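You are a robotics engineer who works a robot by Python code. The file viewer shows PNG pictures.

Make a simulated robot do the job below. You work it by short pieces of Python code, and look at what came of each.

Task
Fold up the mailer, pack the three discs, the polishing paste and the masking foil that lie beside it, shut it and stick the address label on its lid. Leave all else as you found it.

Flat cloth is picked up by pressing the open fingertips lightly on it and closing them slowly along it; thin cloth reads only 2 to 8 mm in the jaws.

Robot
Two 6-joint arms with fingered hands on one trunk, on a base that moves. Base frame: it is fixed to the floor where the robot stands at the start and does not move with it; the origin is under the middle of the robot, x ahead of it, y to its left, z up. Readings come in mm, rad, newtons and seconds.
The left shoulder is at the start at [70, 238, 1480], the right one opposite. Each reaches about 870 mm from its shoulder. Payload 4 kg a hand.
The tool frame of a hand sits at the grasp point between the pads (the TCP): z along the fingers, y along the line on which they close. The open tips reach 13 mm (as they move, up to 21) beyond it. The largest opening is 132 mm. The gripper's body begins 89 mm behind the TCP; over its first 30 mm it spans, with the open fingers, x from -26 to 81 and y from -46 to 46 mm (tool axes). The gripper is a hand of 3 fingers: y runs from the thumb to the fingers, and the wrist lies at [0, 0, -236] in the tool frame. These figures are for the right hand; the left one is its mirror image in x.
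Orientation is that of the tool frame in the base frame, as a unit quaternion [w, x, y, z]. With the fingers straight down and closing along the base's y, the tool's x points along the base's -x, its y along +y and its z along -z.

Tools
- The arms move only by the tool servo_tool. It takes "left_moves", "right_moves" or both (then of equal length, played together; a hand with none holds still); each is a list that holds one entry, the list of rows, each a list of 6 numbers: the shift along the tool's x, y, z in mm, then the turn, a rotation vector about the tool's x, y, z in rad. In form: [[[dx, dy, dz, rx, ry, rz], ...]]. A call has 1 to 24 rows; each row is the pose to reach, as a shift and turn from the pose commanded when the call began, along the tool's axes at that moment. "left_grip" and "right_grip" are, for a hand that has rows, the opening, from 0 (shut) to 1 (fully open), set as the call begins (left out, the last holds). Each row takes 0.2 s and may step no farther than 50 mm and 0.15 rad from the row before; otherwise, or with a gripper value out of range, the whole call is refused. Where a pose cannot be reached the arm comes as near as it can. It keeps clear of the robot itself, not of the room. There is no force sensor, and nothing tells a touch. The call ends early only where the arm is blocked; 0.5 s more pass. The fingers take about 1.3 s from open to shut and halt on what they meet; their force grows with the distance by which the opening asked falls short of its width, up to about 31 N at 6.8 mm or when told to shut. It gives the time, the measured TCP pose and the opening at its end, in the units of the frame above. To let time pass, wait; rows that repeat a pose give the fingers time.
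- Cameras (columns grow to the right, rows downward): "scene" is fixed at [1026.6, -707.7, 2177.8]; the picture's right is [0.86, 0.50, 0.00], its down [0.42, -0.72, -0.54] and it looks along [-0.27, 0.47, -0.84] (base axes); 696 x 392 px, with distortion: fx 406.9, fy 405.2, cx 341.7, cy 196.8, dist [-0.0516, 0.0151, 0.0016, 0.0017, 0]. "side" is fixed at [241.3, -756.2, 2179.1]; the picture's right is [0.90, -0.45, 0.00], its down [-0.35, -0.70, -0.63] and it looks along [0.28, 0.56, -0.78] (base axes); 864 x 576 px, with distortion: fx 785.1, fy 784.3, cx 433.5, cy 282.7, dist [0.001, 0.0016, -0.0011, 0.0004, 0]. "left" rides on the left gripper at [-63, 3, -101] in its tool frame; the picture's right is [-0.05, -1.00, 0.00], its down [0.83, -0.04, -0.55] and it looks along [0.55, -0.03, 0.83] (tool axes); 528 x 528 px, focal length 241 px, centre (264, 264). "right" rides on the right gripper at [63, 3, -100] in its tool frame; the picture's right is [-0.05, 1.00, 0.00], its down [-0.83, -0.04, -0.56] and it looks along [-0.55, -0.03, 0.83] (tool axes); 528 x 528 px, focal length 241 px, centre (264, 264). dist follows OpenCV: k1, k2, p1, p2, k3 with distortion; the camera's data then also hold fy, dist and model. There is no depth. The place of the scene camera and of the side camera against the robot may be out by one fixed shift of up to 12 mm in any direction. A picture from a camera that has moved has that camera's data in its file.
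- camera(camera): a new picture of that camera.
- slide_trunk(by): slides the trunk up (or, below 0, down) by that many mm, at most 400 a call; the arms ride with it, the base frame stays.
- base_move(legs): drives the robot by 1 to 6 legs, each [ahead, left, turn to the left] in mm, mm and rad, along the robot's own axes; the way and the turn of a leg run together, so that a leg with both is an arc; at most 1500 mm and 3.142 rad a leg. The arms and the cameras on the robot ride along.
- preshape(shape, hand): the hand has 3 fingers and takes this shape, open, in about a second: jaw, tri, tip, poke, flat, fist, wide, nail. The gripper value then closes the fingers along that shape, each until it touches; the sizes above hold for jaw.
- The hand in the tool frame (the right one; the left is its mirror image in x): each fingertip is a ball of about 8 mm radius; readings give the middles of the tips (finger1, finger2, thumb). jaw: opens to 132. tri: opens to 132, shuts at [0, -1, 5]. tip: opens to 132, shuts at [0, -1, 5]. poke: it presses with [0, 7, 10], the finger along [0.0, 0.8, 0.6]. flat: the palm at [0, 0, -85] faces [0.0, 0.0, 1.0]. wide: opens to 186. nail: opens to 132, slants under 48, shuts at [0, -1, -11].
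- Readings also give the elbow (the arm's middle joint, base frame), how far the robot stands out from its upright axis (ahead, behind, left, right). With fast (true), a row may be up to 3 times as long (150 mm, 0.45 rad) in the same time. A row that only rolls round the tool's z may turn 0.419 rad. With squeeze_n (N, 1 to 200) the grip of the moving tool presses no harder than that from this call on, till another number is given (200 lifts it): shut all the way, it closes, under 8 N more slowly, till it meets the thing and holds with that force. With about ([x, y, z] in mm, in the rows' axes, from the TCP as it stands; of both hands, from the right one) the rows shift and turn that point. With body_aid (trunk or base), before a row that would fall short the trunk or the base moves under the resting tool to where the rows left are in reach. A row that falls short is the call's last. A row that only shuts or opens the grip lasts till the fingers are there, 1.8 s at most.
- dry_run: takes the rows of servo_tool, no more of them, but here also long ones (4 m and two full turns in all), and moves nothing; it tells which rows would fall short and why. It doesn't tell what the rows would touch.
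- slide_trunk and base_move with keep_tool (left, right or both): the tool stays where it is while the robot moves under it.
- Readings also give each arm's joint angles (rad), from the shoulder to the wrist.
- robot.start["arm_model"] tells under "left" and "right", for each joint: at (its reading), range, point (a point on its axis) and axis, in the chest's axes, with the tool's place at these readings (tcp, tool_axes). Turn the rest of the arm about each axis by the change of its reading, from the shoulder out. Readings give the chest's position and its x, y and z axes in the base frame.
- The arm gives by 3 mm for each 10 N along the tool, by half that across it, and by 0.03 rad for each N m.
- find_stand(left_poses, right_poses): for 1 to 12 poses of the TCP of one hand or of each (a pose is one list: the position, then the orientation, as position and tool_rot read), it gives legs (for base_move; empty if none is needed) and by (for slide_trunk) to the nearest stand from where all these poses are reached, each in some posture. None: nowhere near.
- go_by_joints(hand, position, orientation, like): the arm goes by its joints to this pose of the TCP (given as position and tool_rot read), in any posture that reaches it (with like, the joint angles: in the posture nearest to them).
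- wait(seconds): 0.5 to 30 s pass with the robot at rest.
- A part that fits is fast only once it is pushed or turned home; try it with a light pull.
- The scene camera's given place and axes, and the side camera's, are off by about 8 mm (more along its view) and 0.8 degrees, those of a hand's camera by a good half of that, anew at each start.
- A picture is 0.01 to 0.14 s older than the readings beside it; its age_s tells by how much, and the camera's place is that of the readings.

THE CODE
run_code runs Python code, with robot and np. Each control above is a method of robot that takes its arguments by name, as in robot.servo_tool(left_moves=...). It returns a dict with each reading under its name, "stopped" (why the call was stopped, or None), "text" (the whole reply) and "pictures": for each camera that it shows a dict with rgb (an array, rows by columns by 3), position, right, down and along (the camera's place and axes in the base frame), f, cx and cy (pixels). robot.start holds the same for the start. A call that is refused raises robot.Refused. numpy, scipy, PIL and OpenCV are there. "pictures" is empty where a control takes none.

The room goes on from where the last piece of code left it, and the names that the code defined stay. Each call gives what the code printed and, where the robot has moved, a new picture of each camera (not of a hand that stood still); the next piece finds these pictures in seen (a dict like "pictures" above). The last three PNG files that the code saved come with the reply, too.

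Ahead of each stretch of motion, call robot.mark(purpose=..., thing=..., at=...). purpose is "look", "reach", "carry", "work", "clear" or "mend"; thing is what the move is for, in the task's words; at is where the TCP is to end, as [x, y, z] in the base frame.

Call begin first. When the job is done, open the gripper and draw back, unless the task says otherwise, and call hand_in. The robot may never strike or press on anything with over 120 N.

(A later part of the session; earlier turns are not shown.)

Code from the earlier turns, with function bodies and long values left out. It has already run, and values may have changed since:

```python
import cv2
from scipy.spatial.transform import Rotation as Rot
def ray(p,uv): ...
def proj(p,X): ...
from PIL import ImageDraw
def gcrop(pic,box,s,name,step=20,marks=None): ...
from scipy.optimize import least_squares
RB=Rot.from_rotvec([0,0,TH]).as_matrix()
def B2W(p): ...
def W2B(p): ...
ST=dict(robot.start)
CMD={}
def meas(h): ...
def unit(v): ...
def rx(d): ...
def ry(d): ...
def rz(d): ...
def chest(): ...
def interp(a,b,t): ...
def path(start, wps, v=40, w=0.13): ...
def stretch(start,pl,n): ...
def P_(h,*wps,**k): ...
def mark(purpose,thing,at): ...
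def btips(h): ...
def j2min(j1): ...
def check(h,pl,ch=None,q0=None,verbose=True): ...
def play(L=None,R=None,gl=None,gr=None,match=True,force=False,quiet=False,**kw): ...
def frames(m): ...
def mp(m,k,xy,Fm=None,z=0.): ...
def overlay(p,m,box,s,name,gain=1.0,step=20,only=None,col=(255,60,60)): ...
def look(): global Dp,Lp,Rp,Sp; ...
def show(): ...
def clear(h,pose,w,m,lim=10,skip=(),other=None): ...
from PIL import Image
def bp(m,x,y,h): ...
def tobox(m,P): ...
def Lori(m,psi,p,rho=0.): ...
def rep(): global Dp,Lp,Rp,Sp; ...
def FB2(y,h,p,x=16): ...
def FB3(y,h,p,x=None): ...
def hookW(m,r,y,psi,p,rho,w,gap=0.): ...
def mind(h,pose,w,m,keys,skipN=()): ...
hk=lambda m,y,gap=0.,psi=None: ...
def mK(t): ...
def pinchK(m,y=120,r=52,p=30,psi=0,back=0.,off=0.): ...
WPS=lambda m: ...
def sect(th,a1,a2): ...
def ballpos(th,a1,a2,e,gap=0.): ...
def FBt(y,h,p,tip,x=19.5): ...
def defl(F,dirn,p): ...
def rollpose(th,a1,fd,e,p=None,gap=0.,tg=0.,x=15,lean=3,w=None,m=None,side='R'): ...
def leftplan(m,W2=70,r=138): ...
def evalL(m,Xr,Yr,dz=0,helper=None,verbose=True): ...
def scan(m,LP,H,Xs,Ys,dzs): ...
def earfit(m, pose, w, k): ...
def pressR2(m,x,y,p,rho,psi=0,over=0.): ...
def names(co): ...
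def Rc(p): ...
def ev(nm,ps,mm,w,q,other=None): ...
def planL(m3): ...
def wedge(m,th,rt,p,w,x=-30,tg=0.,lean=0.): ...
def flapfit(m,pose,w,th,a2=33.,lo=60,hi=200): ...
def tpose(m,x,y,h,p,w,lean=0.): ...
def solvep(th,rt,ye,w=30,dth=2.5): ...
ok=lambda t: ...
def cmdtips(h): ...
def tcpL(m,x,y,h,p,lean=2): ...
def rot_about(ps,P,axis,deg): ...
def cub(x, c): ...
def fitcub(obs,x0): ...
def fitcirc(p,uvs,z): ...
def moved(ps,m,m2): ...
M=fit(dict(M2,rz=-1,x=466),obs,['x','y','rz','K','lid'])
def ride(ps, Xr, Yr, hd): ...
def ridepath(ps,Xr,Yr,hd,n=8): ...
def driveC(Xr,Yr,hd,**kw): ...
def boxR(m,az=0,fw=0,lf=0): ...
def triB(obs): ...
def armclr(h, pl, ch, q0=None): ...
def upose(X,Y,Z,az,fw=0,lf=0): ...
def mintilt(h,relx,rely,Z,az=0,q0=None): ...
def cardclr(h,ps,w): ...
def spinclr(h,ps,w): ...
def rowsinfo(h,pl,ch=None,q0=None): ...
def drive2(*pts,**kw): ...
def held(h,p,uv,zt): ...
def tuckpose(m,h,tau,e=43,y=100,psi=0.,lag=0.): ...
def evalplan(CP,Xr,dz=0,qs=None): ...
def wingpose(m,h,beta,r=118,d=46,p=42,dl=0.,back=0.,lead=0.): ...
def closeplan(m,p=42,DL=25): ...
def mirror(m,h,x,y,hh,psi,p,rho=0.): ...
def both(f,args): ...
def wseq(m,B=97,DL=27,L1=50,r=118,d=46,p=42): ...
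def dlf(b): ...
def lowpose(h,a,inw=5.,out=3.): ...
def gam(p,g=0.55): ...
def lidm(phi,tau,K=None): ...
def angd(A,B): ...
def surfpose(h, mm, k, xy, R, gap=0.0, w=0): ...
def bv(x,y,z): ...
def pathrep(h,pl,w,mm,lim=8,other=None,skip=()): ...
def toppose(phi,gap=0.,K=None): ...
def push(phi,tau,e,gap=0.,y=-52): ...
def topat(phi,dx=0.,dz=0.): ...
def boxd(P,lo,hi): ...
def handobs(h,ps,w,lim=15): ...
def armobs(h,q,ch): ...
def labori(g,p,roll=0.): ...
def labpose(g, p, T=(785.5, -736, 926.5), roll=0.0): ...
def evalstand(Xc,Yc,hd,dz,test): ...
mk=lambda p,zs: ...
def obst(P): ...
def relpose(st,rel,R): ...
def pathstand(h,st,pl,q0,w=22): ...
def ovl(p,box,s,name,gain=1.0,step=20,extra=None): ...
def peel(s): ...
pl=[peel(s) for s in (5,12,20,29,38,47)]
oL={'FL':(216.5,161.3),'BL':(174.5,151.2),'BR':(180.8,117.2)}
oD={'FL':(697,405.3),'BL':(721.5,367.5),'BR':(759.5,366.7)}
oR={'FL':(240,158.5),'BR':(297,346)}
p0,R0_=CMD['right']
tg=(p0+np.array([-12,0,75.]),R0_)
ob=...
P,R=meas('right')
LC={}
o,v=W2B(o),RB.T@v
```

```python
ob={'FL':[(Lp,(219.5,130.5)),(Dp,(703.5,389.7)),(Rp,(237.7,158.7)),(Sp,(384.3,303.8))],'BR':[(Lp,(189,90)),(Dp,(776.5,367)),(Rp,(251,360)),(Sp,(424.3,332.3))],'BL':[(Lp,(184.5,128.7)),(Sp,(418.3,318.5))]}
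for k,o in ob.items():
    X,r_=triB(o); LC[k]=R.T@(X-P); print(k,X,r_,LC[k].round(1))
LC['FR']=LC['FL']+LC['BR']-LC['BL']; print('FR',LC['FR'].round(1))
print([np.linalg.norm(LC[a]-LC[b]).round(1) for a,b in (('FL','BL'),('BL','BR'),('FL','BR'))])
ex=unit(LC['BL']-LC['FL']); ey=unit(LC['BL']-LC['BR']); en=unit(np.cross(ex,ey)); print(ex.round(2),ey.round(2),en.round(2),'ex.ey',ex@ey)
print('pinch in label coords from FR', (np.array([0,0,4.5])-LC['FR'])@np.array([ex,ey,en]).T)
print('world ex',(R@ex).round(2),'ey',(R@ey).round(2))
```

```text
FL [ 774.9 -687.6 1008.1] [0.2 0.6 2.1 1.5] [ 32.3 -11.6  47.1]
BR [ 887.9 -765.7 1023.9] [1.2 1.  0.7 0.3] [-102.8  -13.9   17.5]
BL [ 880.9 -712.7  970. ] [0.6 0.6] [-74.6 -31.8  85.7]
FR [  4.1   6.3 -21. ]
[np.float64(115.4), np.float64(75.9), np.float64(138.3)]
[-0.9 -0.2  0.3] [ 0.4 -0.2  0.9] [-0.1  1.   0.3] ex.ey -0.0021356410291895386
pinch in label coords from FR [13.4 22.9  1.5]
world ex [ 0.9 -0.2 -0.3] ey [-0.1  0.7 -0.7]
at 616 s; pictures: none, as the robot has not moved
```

```python
LT=np.array([ex,ey-ex*(ex@ey),en]).T; LT[:,1]=unit(LT[:,1]); LT[:,2]=np.cross(LT[:,0],LT[:,1])
def layori(m,ty=38,tx=8): return rz(m['rz'])@ry(tx)@rx(-ty)@LT.T
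def lidpt(m,x,y,up=0.):
    # x,y from the lid's middle; on its outer face
    return mp(m,'lid',(167+87.5-x,y),z=-(1.2+up))
print(lidpt(M,0,0),tobox(M,lidpt(M,58,38)),tobox(M,lidpt(M,-58,38)))
Rl=layori(M); print('hand z',Rl[:,2].round(2),'y',Rl[:,1].round(2))
tch=(lidpt(M,58,38.5)-Rl@LC['BL'],Rl); print('touch',tobox(M,tch[0]).round(1),{k:tobox(M,tch[0]+Rl@v).round(0).tolist() for k,v in LC.items()})
low=(tch[0]+bv(-3,-4,-18),Rl)
print(clear('right',low,0,M,lim=12))
ST2=(34,222,0)
trR2=relpose(ST2,(440,-130,1200),layori(dict(M,rz=0),30,4))
print('lowest label corner',min((trR2[0]+trR2[1]@v)[2] for v in LC.values()))
print(pathstand('right',ST2,[trR2]+path(trR2,[(tch[0]+np.array([0,0,60]),Rl),tch,low]),[-0.2,0.5,0,2,1.8,-0.9,-1.1],w=0)[0])
for p in (30,36,44):
    Rq=Lori(M,8,p); t='p%d '%p
    for x,y in ((20,20),(-48,28),(48,28),(48,-28),(-48,-28),(0,0)):
        ps,nm=surfpose('left',M,'lid',(167+87.5-x,y),Rq); e,ym,q=check('left',[ps],ch=(np.array([*ST2[:2],1479.]),rz(0)),q0=np.array([-0.2,0,0,1.7,0.8,-1.4,0]),verbose=False); t+='| %s e%.0f s%.2f'%(nm,e,q[1]-j2min(q[0]))
    print(t,clear('left',surfpose('left',M,'lid',(167+87.5-20,20),Rq)[0],0,M,lim=8,other=('right',low,0)))
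st=(*chest()[0][:2],13.85); trR2now=relpose(st,(440,-130,1200),layori(dict(M,rz=0),30,4)); print(trR2now[0].round(0))
mid=(np.array([740,-640,1170.]),interp(CMD['right'],trR2now,0.5)[1])
pl=P_('right',mid,trR2now); print(pathstand('right',st,pl,ST['right_joint angles'],w=0)[0]); print(clear('right',trR2now,0,M,lim=100,other=('left',meas('left'),0)))
```

```text
[447.8 244.2 930.7] [61.2 38.  79.1] [-54.8  38.   76.6]
hand z [ 0.3  0.9 -0.4] y [-0.   0.4  0.9]
touch [-36.2  -6.3 128.4] {'FL': [-53.0, 38.0, 95.0], 'BR': [68.0, -21.0, 125.0], 'BL': [61.0, 38.0, 79.0], 'FR': [-46.0, -21.0, 141.0]}
['lid:tprox 6']
lowest label corner 1164.1198176011226
e0 s-0.03 mar0.22 jump0.14 bench 138 q[-0.28, -0.12, 1.58, 1.15, -1.18, -1.89] []
p30 | ftip0 e0 s0.17| ftip0 e0 s0.20| ftip0 e0 s0.19| ftip0 e0 s0.07| ftip0 e0 s0.05| ftip0 e0 s0.13 ['lid:ftip -0']
p36 | ftip0 e0 s0.14| ftip0 e0 s0.17| ftip0 e0 s0.16| ftip0 e0 s0.03| ftip0 e0 s-0.00| ftip0 e0 s0.09 ['lid:ftip 0']
p44 | ftip0 e0 s0.08| ftip0 e0 s0.10| ftip0 e0 s0.11| ftip0 e0 s-0.03| ftip0 e0 s-0.09| ftip0 e0 s0.02 ['lid:ftip -0']
[ 655. -517. 1200.]
e0 s0.70 mar0.50 jump0.12 spindle 96 q[-0.14, 0.55, 2.01, 1.74, -1.1, -1.37] []
Traceback (most recent call last):
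  File "code386", line 22, in <module>
    pl=P_('right',mid,trR2now); print(pathstand('right',st,pl,ST['right_joint angles'],w=0)[0]); print(clear('right',trR2now,0,M,lim=100,other=('left',meas('left'),0)))
                                                                                                                                                       ~~~~^^^^^^^^
  File "code7", line 9, in meas
    def meas(h): return W2B(ST[h+'_position']), RB.T@Rq(ST[h+'_tool_rot'])
                                                     ~~^^^^^^^^^^^^^^^^^^^
TypeError: 'numpy.ndarray' object is not callable
at 616 s; pictures: none, as the robot has not moved
```

```python
def Rq(q): return Rot.from_quat([q[1],q[2],q[3],q[0]]).as_matrix()
show()
print(clear('right',trR2now,0,M,lim=100,other=('left',meas('left'),0)))
for ST2 in ((34,222,0),(34,240,0),(34,255,0),(0,245,0),(-20,245,0),(10,240,3)):
    trR2=relpose(ST2,(440,-130,1200),layori(dict(M,rz=0),30,4))
    t=str(ST2)+pathstand('right',ST2,[trR2]+path(trR2,[(tch[0]+np.array([0,-10,60]),Rl),tch,low]),[-0.2,0.5,0,2,1.8,-0.9,-1.1],w=0)[0]
    for p in (28,34):
        Rz_=Lori(M,4,p); t+='\n    p%d '%p
        for x,y in ((20,20),(-48,28),(48,28),(48,-28),(-48,-28),(0,0)):
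            ps,nm=surfpose('left',M,'lid',(167+87.5-x,y),Rz_); e,ym,q=check('left',[ps],ch=(np.array([*ST2[:2],1479.]),rz(ST2[2])),q0=np.array([-0.2,0,0,1.7,0.8,-1.4,0]),verbose=False); t+='| e%.0f s%.2f'%(e,q[1]-j2min(q[0]))
    print(t)
```

```text
left p [ 545.9 -347.1 1188.7] cmd-meas [-0.2  0.4 -0.2] dang 0.3 w 0.1 q [-0.14, 0.236, 0.0, 2.215, 1.316, -1.538, 0.564]
right p [ 791.3 -729.8 1044.8] cmd-meas [-0.6 -2.8 -0. ] dang 0.3 w 0.3 q [-0.002, 0.764, 0.0, 1.372, 1.723, -1.061, -1.386]
chest [ 196.5 -495.8 1480.5] [0.04, 0.08, 13.86]
[]
(34, 222, 0)e0 s0.01 mar0.26 jump0.13 bench 138 q[-0.28, -0.12, 1.58, 1.15, -1.18, -1.89] []
    p28 | e0 s0.19| e0 s0.22| e0 s0.20| e0 s0.08| e0 s0.07| e0 s0.14
    p34 | e0 s0.16| e0 s0.18| e0 s0.17| e0 s0.05| e0 s0.02| e0 s0.11
(34, 240, 0)e0 s0.07 mar0.32 jump0.12 bench 138 q[-0.28, -0.07, 1.58, 1.19, -1.18, -1.89] []
    p28 | e0 s0.14| e0 s0.17| e0 s0.16| e0 s0.04| e0 s0.02| e0 s0.10
    p34 | e0 s0.11| e0 s0.13| e0 s0.13| e0 s0.01| e0 s-0.03| e0 s0.06
(34, 255, 0)e0 s0.11 mar0.36 jump0.12 bench 138 q[-0.28, -0.02, 1.58, 1.24, -1.18, -1.88] []
    p28 | e0 s0.11| e0 s0.13| e0 s0.13| e0 s0.01| e0 s-0.02| e0 s0.06
    p34 | e0 s0.08| e0 s0.09| e0 s0.10| e0 s-0.02| e0 s-0.07| e0 s0.02
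(0, 245, 0)e0 s0.09 mar0.34 jump0.15 bench 138 q[-0.18, -0.05, 1.5, 1.21, -1.18, -1.87] []
    p28 | e0 s0.14| e0 s0.15| e0 s0.15| e0 s0.05| e0 s0.02| e0 s0.09
    p34 | e0 s0.11| e0 s0.12| e0 s0.12| e0 s0.01| e0 s-0.03| e0 s0.06
(-20, 245, 0)e0 s0.09 mar0.34 jump0.15 bench 138 q[-0.12, -0.05, 1.44, 1.21, -1.18, -1.86] []
    p28 | e0 s0.14| e0 s0.15| e0 s0.17| e0 s0.07| e0 s0.02| e0 s0.09
    p34 | e0 s0.11| e0 s0.12| e0 s0.14| e0 s0.04| e0 s-0.02| e0 s0.06
(10, 240, 3)e0 s0.12 mar0.37 jump0.13 bench 138 q[-0.25, -0.02, 1.56, 1.25, -1.13, -1.86] []
    p28 | e0 s0.10| e0 s0.12| e0 s0.11| e0 s0.01| e0 s-0.02| e0 s0.05
    p34 | e0 s0.07| e0 s0.08| e0 s0.08| e0 s-0.03| e0 s-0.06| e0 s0.02
at 616 s; pictures: none, as the robot has not moved
```

```python
ST2=(15,238,0)
qR=check('right',pl)[2]; qL=np.array(ST['left_joint angles']); cp=chest()[0]
for t_ in np.linspace(0,1,9):
    s_=(cp[0]+(ST2[0]-cp[0])*t_,cp[1]+(ST2[1]-cp[1])*t_,13.85*(1-t_)); ch=(np.array([s_[0],s_[1],1479.]),rz(s_[2]))
    pr=relpose(s_,(440,-130,1200),layori(dict(M,rz=0),30,4)); Pc=np.array([pr[0]+pr[1]@v for v in LC.values()])
    print(np.round(s_),'%s %.0f'%armobs('right',qR,ch),'%s %.0f'%armobs('left',qL,ch),handobs('right',pr,0,60),'label %.0f'%min(d.min() for d in obst(Pc).values()))
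mark('carry','address label',trR2now[0])
play(R=pl,quiet=True)
mark('carry','address label',relpose(ST2,(440,-130,1200),np.eye(3))[0])
drive2(ST2); show(); look()
overlay(Lp,M,(0,0,528,528),2,'/tmp/a.png',gain=1.2,step=50,only=['lid','F'])
overlay(Dp,M,(110,130,360,380),4,'/tmp/c.png',gain=1.3,only=['lid','F','SR'])
```

```text
right n 9 ikerr 0.0 margin 0.50 self 0.70 |j6|>0.98 jump 0.12 armYmax -684 armZmin 1141 q [-0.14, 0.55, 0.0, 2.01, 1.74, -1.1, -1.37]
[ 197. -496.   14.] spindle 122 satin 144 [] label 108
[ 174. -404.   12.] satin 86 satin 191 [] label 90
[ 151. -312.   10.] satin 81 satin 255 [] label 74
[ 128. -221.    9.] satin 77 bench 312 [] label 62
[ 106. -129.    7.] satin 80 bench 320 ['satin:tprox 52', 'satinb:tprox 52'] label 88
[ 83. -37.   5.] satin 90 bench 328 [] label 126
[60. 55.  3.] satin 105 bench 336 [] label 190
[ 38. 146.   2.] satin 129 bench 345 [] label 260
[ 15. 238.   0.] satin 178 bench 352 [] label 312
robot 5.1 245.9 0.64 None
left p [ 380.5  311.8 1188.2] cmd-meas [0. 0. 0.] dang 0.0 w 0.1 q [-0.138, 0.236, 0.0, 2.215, 1.316, -1.538, 0.564]
right p [ 448.5  122.6 1202.3] cmd-meas [0. 0. 0.] dang 0.0 w 0.3 q [-0.155, 0.552, 0.0, 2.037, 1.73, -1.089, -1.358]
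chest [   6.5  244.6 1479.1] [0.08, 0.08, 0.8]
at 625 s; pictures: scene, right, left, side, a.png, c.png
```

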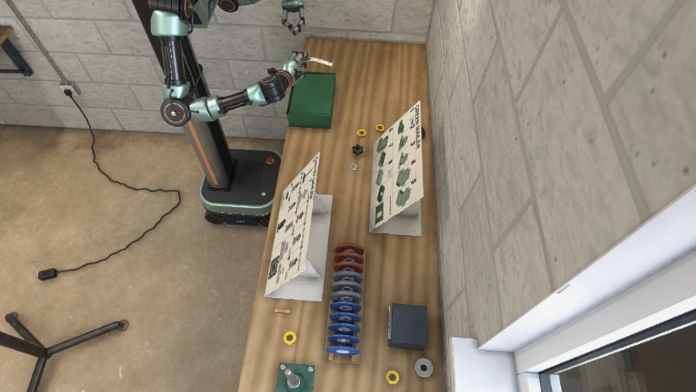

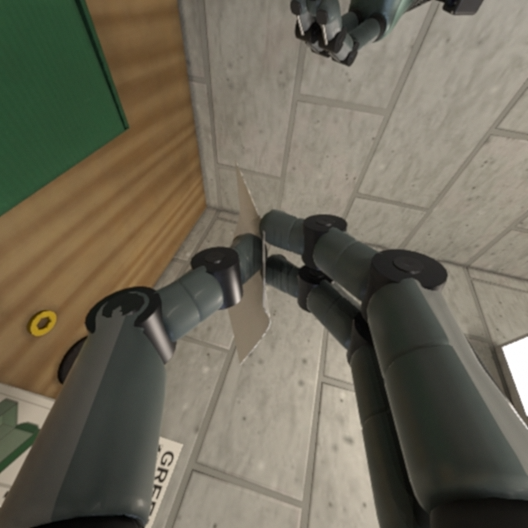

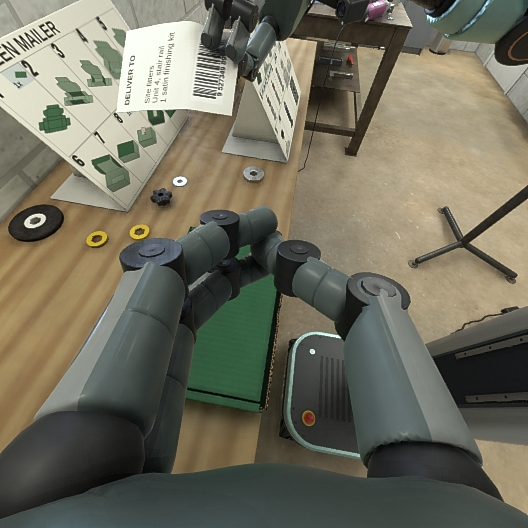

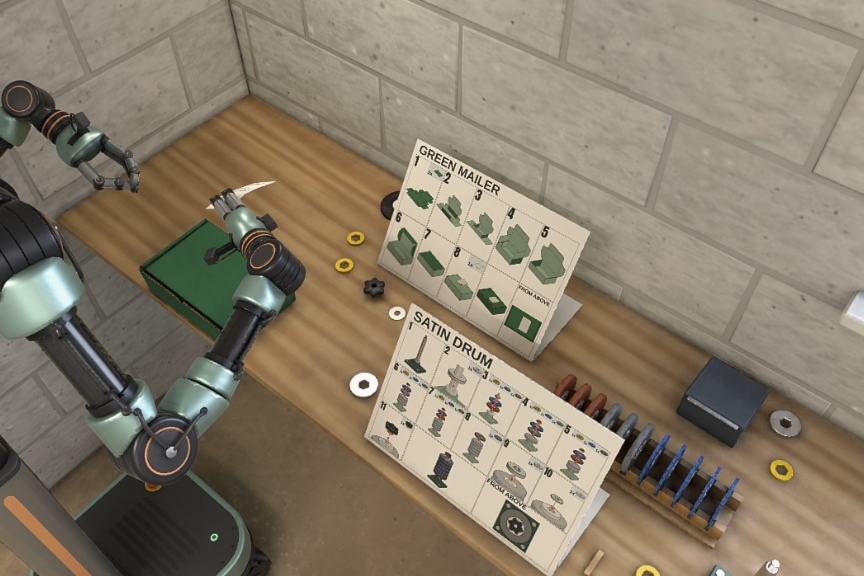

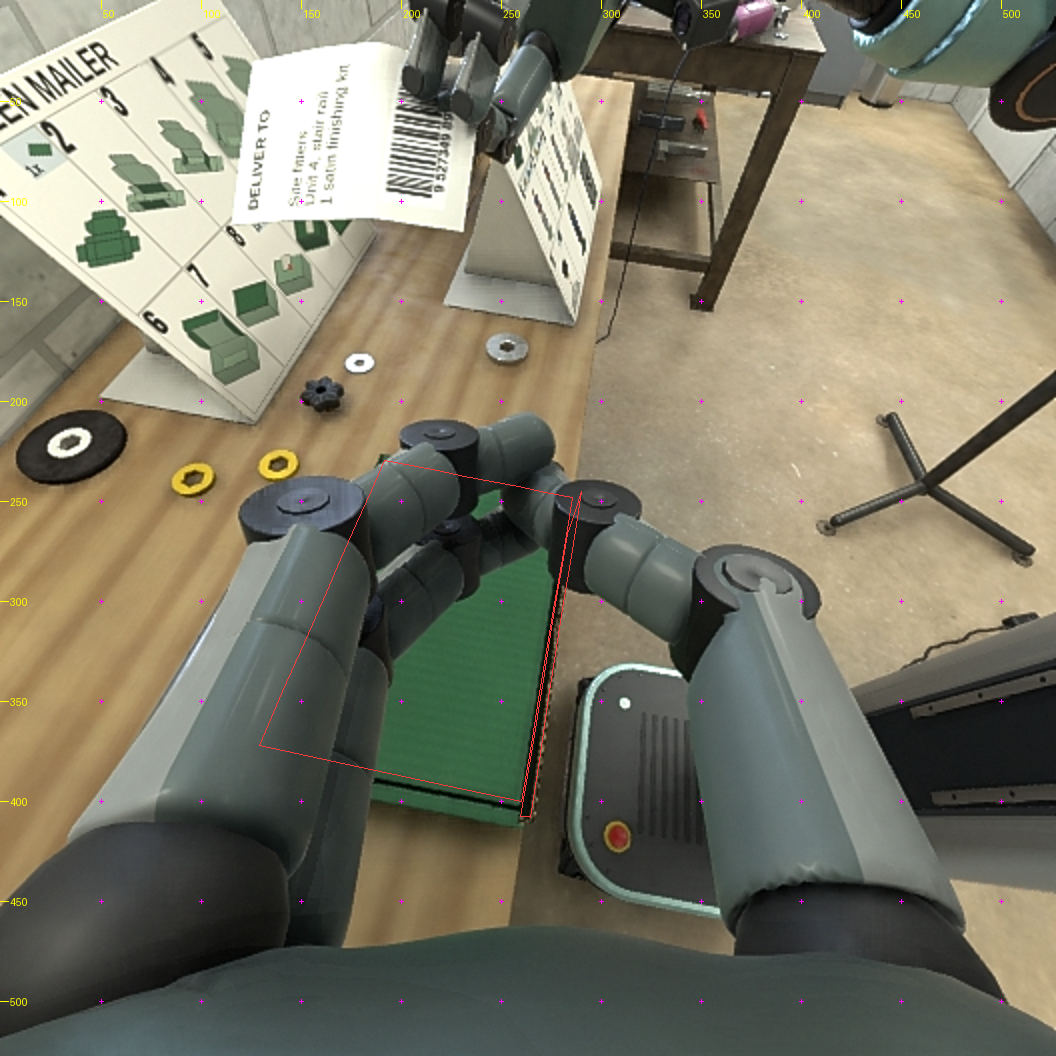

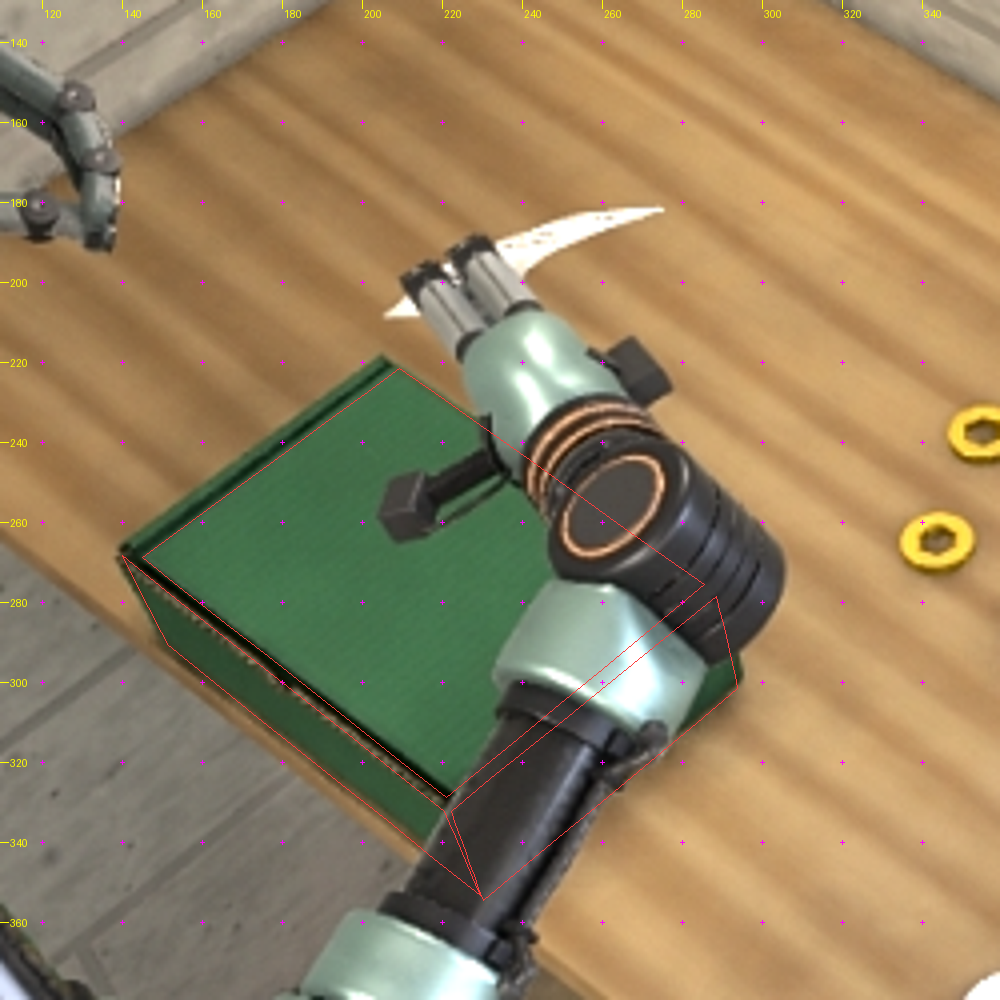

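```python
gcrop(Dp['rgb'],(435,250,560,355),8,'/tmp/a.png',step=0)
src=np.float32([[516.2,303.3],[540.7,321.8],[529.5,343.2],[504.3,324.7]])
gcrop(Dp['rgb'],(495,290,555,350),16,'/tmp/b.png',step=5)
```

```text
at 625 s; pictures: a.png, b.png
```

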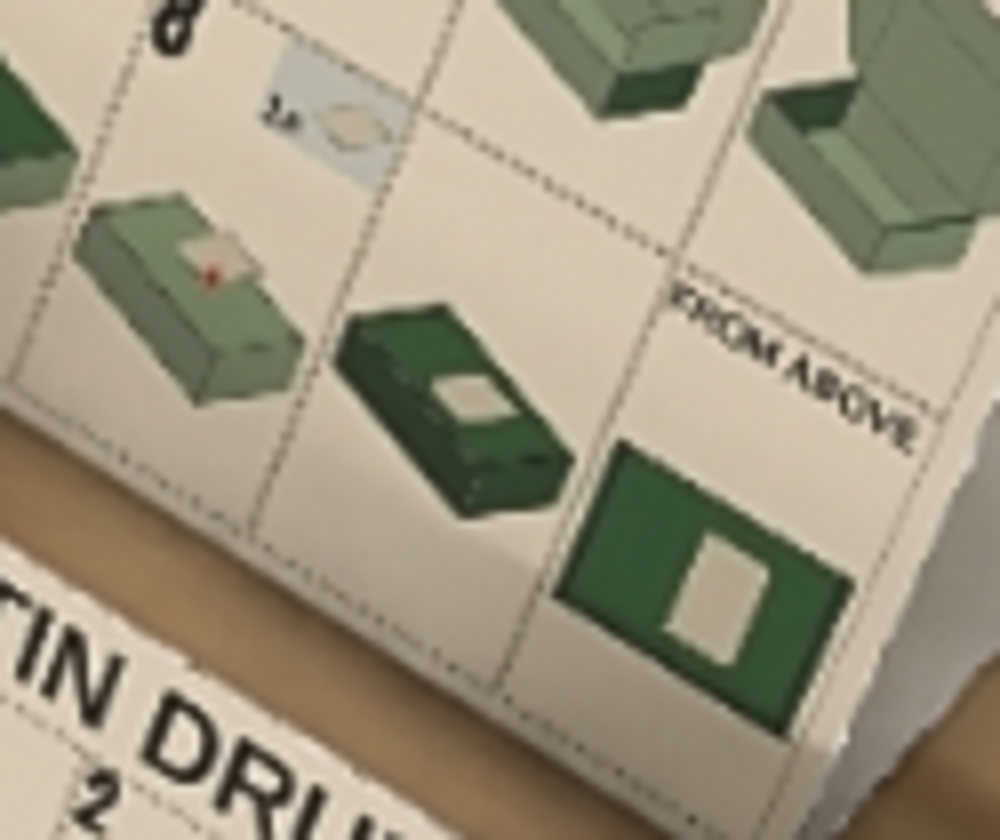

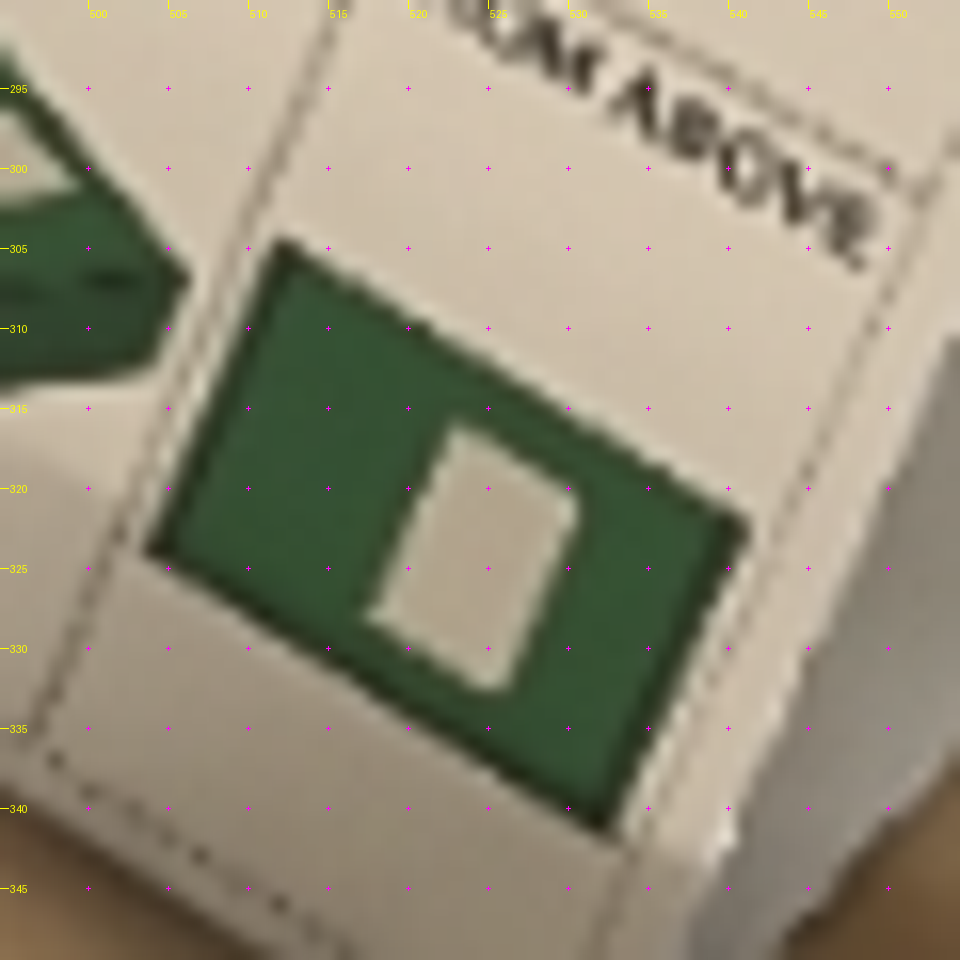

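```python
def cardrect(p,X0=728,X1=877,Z1=1116,y0=-250,y1=-373,t0=0.0,t1=0.5,s=6):
    a=np.array([X0,0,852.]); b=np.array([X1,0,Z1]); L=np.linalg.norm(b-a)
    ys=np.arange(y0,y1,-1/s); ts=np.arange(t1*L,t0*L,-1/s); YY,TT=np.meshgrid(ys,ts)
    P3=a[None]+(TT.ravel()/L)[:,None]*(b-a)[None]; P3[:,1]=YY.ravel()
    uv=proj(p,B2W(P3)).reshape(*YY.shape,2).astype(np.float32)
    return cv2.remap(p['rgb'],uv[...,0],uv[...,1],cv2.INTER_CUBIC)
ims=[cardrect(p_,t0=0.05,t1=0.42) for p_ in (Dp,Sp)]
Image.fromarray(np.hstack(ims)).save('/tmp/a.png')
for im in ims:
    g=im.astype(float); green=(g[...,0]<0.55*np.median(g[...,0][:60]))
    lab,n_=cv2.connectedComponents(green.astype(np.uint8))[::-1]
    best=max(range(1,n_),key=lambda k_:(lab==k_).sum()); m_=(lab==best)
    cs,hi_=cv2.findContours(m_.astype(np.uint8),cv2.RETR_CCOMP,cv2.CHAIN_APPROX_NONE); cs=sorted(cs,key=cv2.contourArea,reverse=True)[:2]
    rr=[cv2.boundingRect(c) for c in cs]; mo=[cv2.moments(c) for c in cs]; cen=[np.array([m['m10']/m['m00'],m['m01']/m['m00']]) for m in mo]
    print(rr,[c.round(1) for c in cen]); 
    if len(cs)>1: print('offset right %.1f mm, toward the bottom %.1f mm'%((cen[1]-cen[0])[0]/rr[0][2]*268,(cen[1]-cen[0])[1]/rr[0][3]*181))
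```

```text
[(222, 227, 444, 300), (410, 282, 125, 187)] [array([441., 377.]), array([472. , 375.3])]
offset right 18.7 mm, toward the bottom -1.0 mm
[(211, 256, 439, 299), (395, 297, 134, 193)] [array([433.1, 401.7]), array([462.7, 392.7])]
offset right 18.1 mm, toward the bottom -5.4 mm
at 625 s; pictures: a.png
```

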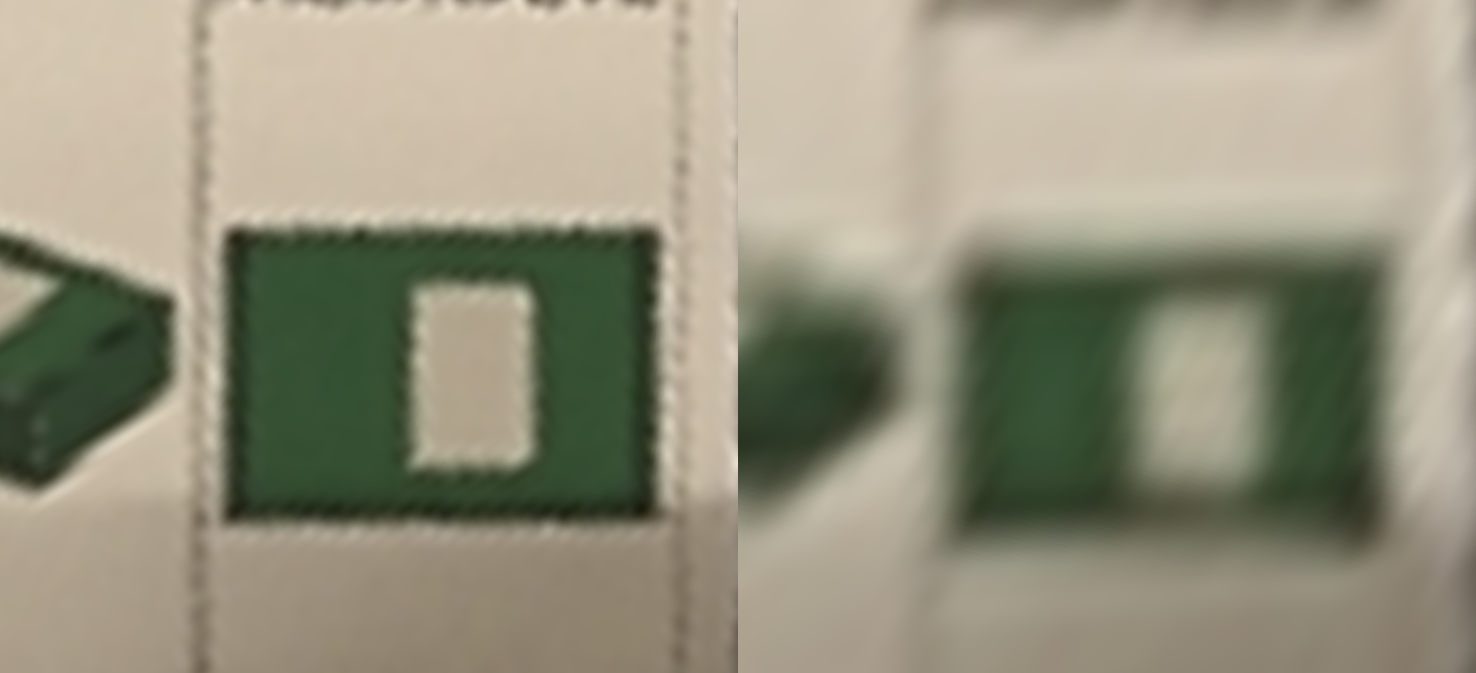

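```python
im=cardrect(Dp,y0=-120,y1=-290,t0=0.05,t1=0.42,s=7)
gcrop(im,(0,0,im.shape[1],im.shape[0]),1,'/tmp/a.png',step=100)
im2=cardrect(Dp,y0=47,y1=-373,t0=0.0,t1=1.0,s=2.6); Image.fromarray(im2).save('/tmp/b.png')
```

```text
at 625 s; pictures: a.png, b.png
```

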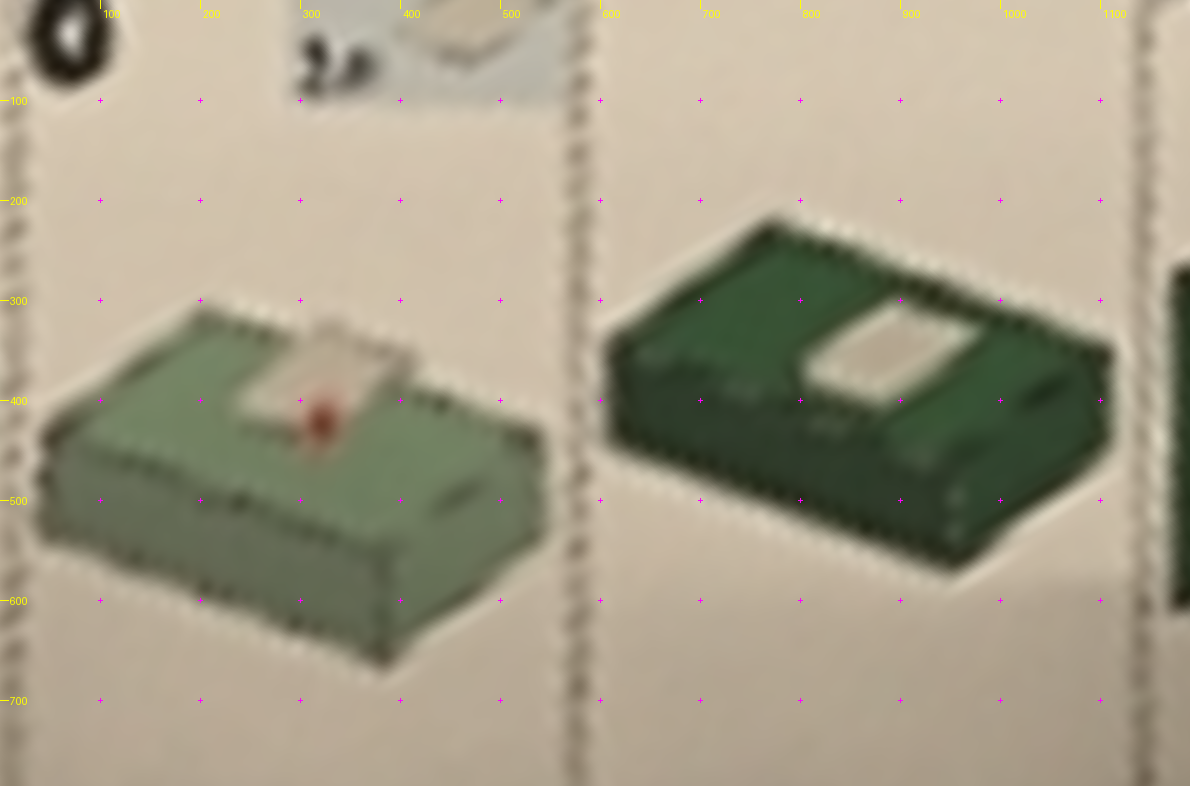

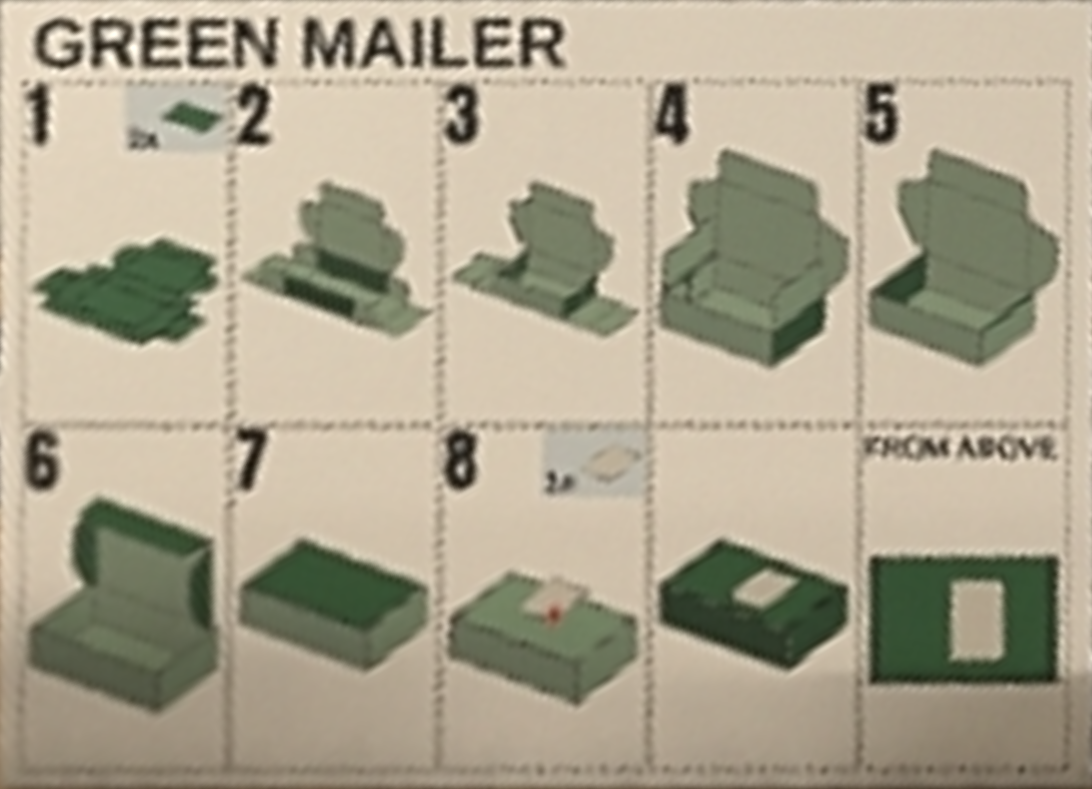

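```python
M.update(x=445.6,y=244.6,rz=-0.1)
RB_=frames(M)['base'][:3,:3]
YC=-18.5; XC=-1.5
Rl=layori(M,36,5)
tch=(lidpt(M,XC+58,YC+38.5)-Rl@LC['BL'],Rl); prt=(tch[0]+np.array([0,0,30.]),Rl)
RLp=Lori(M,6,34); wl=(bp(M,22,88,128),RLp)
plR=P_('right',prt); plL=P_('left',(bp(M,0,95,230),interp(CMD['left'],wl,0.5)[1]),wl)
n=max(len(plR),len(plL)); check('right',plR); check('left',plL)
for a_,b_ in zip(stretch(CMD['right'],plR,n),stretch(CMD['left'],plL,n)): print(tobox(M,a_[0]).round(0),tobox(M,b_[0]).round(0),clear('right',a_,0,M,lim=25,other=('left',b_,0)),clear('left',b_,0,M,lim=20))
mark('carry','address label',prt[0])
play(L=plL,R=plR)
look()
def ovlab(p,box,s,name,gain=1.,step=20,held_=True):
    overlay(p,M,box,s,name,gain=gain,step=step,only=['lid']); im=Image.open(name); d=ImageDraw.Draw(im)
    def poly(P,col):
        uv=proj(p,B2W(np.array(P+[P[0]]))); d.line([((u-box[0]+.5)*s,(v-box[1]+.5)*s) for u,v in uv],fill=col)
    poly([lidpt(M,XC+a*58,YC+b*38.5) for a,b in ((1,1),(1,-1),(-1,-1),(-1,1))],(255,255,0))
    if held_:
        P,R=meas('right'); poly([P+R@LC[k] for k in ('FL','BL','BR','FR')],(0,120,255))
    im.save(name)
ovlab(Lp,(80,0,400,300),3,'/tmp/a.png'); ovlab(Rp,(60,60,380,400),3,'/tmp/b.png',gain=1.2); ovlab(Dp,(130,190,310,350),5.5,'/tmp/c.png',gain=1.2)
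```

```text
right n 6 ikerr 0.0 margin 0.42 self 0.17 |j6|>1.15 jump 0.12 armYmax 75 armZmin 1027 q [-0.25, 0.02, 0.0, 1.66, 1.29, -1.19, -1.83]
left n 7 ikerr 0.0 margin 0.41 self 0.24 |j6|>1.47 jump 0.14 armYmax 625 armZmin 1058 q [0.12, 0.09, 0.0, 1.38, 1.07, -1.47, -0.02]
[  -3. -108.  321.] [-49.  74. 309.] [] []
[ -9. -95. 293.] [-33.  81. 283.] [] []
[-15. -81. 265.] [-16.  88. 256.] [] []
[-22. -67. 236.] [  0.  95. 230.] [] []
[-28. -53. 208.] [  7.  93. 196.] [] []
[-34. -40. 180.] [ 15.  90. 162.] [] []
[-40. -26. 152.] [ 22.  88. 128.] [] []
left p [467.3 333.4 978.9] cmd-meas [ 0.5 -0.8  2. ] dang 0.4 w 0.1 q [0.112, 0.096, 0.0, 1.382, 1.08, -1.475, -0.026]
right p [ 406.7  217.2 1003.2] cmd-meas [-1.4  1.5  1.3] dang 0.1 w 0.3 q [-0.257, 0.019, 0.0, 1.665, 1.293, -1.19, -1.833]
chest [   7.7  248.  1480.3] [0.0, 0.08, 0.81]
at 628 s; pictures: scene, right, left, side, a.png, b.png, c.png
```

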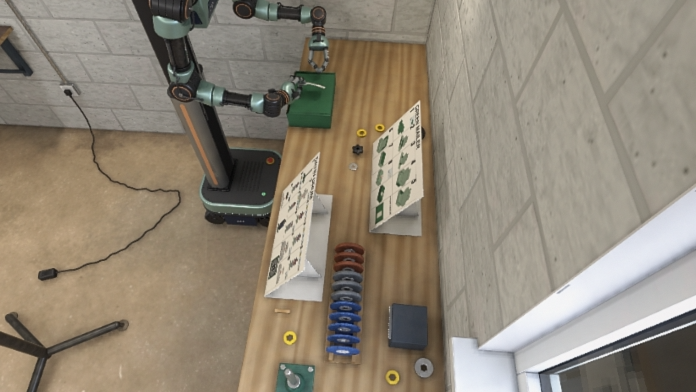

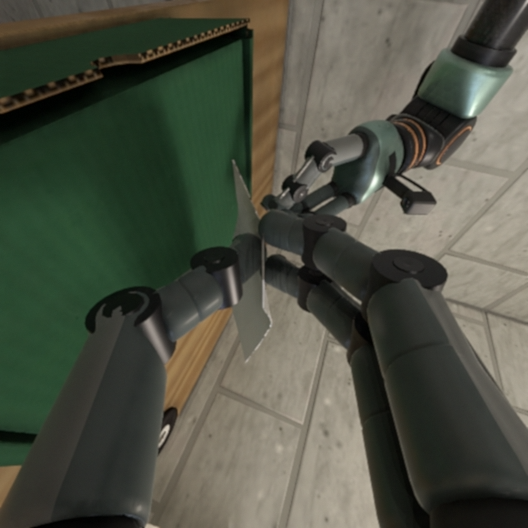

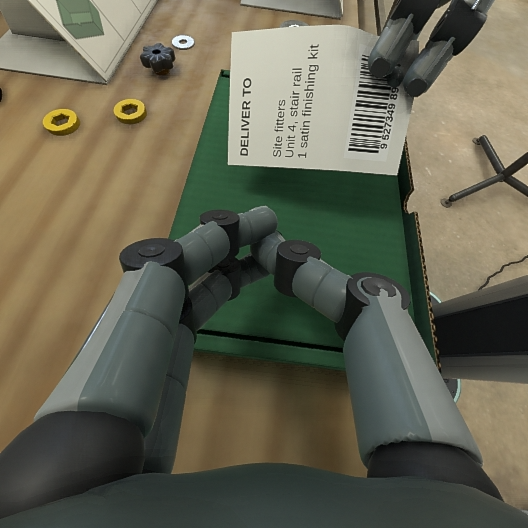

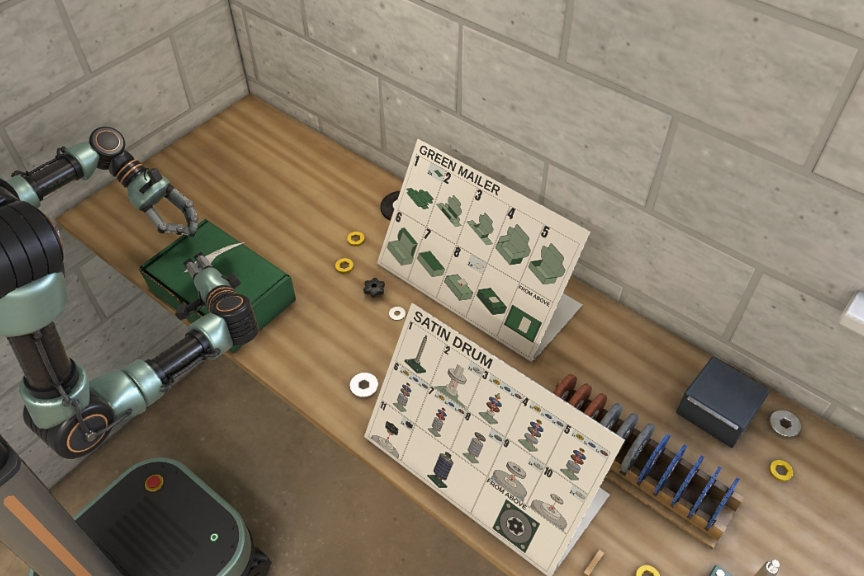

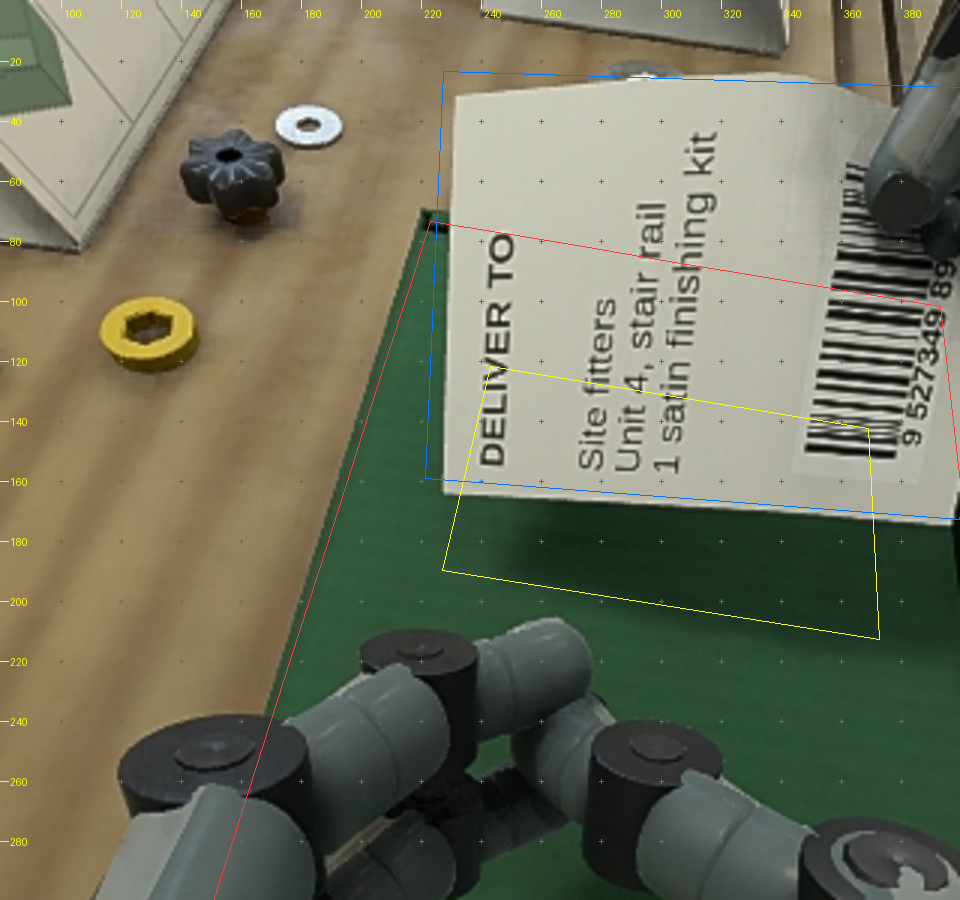

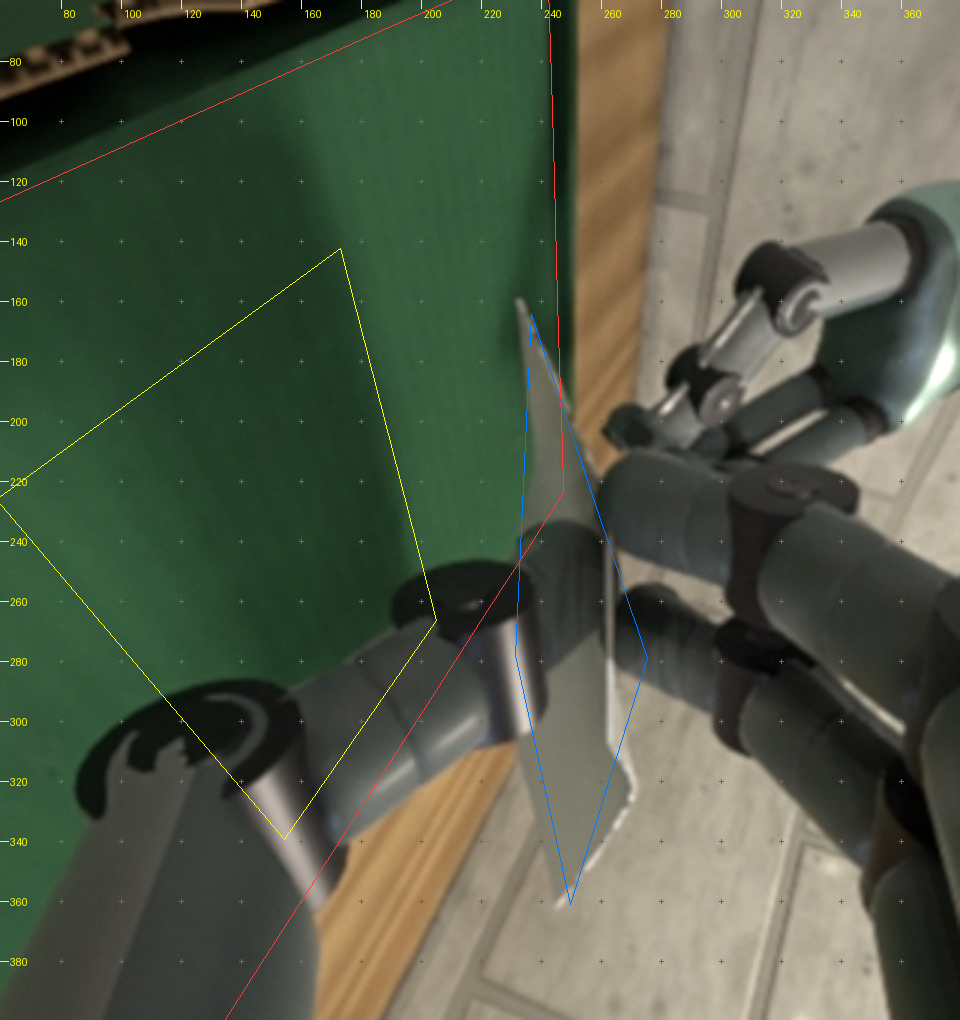

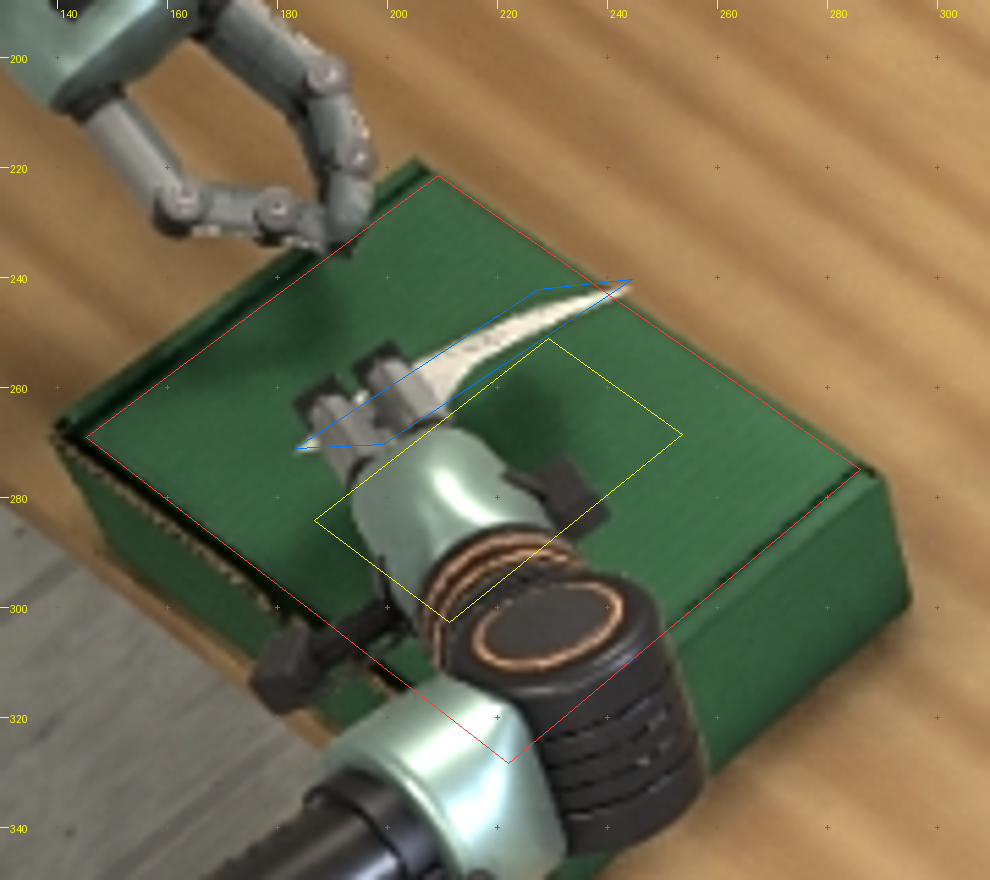

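```python
gcrop(gam(Sp,0.8),(285,60,345,120),14,'/tmp/a.png',step=10)
gcrop(Lp,(210,10,430,190),4.5,'/tmp/b.png',step=20)
FLw,r1=triB([(Lp,(397.3,175)),(Rp,(232,158.5)),(Dp,(182.8,271.8))]); BRw,r2=triB([(Lp,(231.3,31.5)),(Rp,(245,362)),(Dp,(244.5,241.5))])
print('FL',tobox(M,FLw).round(1),r1,'BR',tobox(M,BRw).round(1),r2)
o,v=ray(Lp,(227.3,164)); o,v=W2B(o),unit(RB.T@v)
s_=least_squares(lambda t:[np.linalg.norm(o+v*t[0]-FLw)-115.5,np.linalg.norm(o+v*t[0]-BRw)-76.3],[200]); BLw=o+v*s_.x[0]; print('BL',tobox(M,BLw).round(1),s_.fun.round(1),proj(Sp,B2W(np.array([BLw,BRw,FLw]))).round(1))
print('target BL',tobox(M,lidpt(M,XC+58,YC+38.5)).round(1),'FL',tobox(M,lidpt(M,XC-58,YC+38.5)).round(1))
```

```text
FL [-54.9  18.8 115.1] [1.3 1.4 0.6] BR [ 63.7 -44.4 149.1] [1.2 1.  1. ]
BL [59.1 12.5 97.9] [0.  0.3] [[325.   87.3]
 [324.3  87.5]
 [298.6  81.6]]
target BL [59.7 20.  79. ] FL [-56.3  20.   76.6]
at 628 s; pictures: a.png, b.png
```

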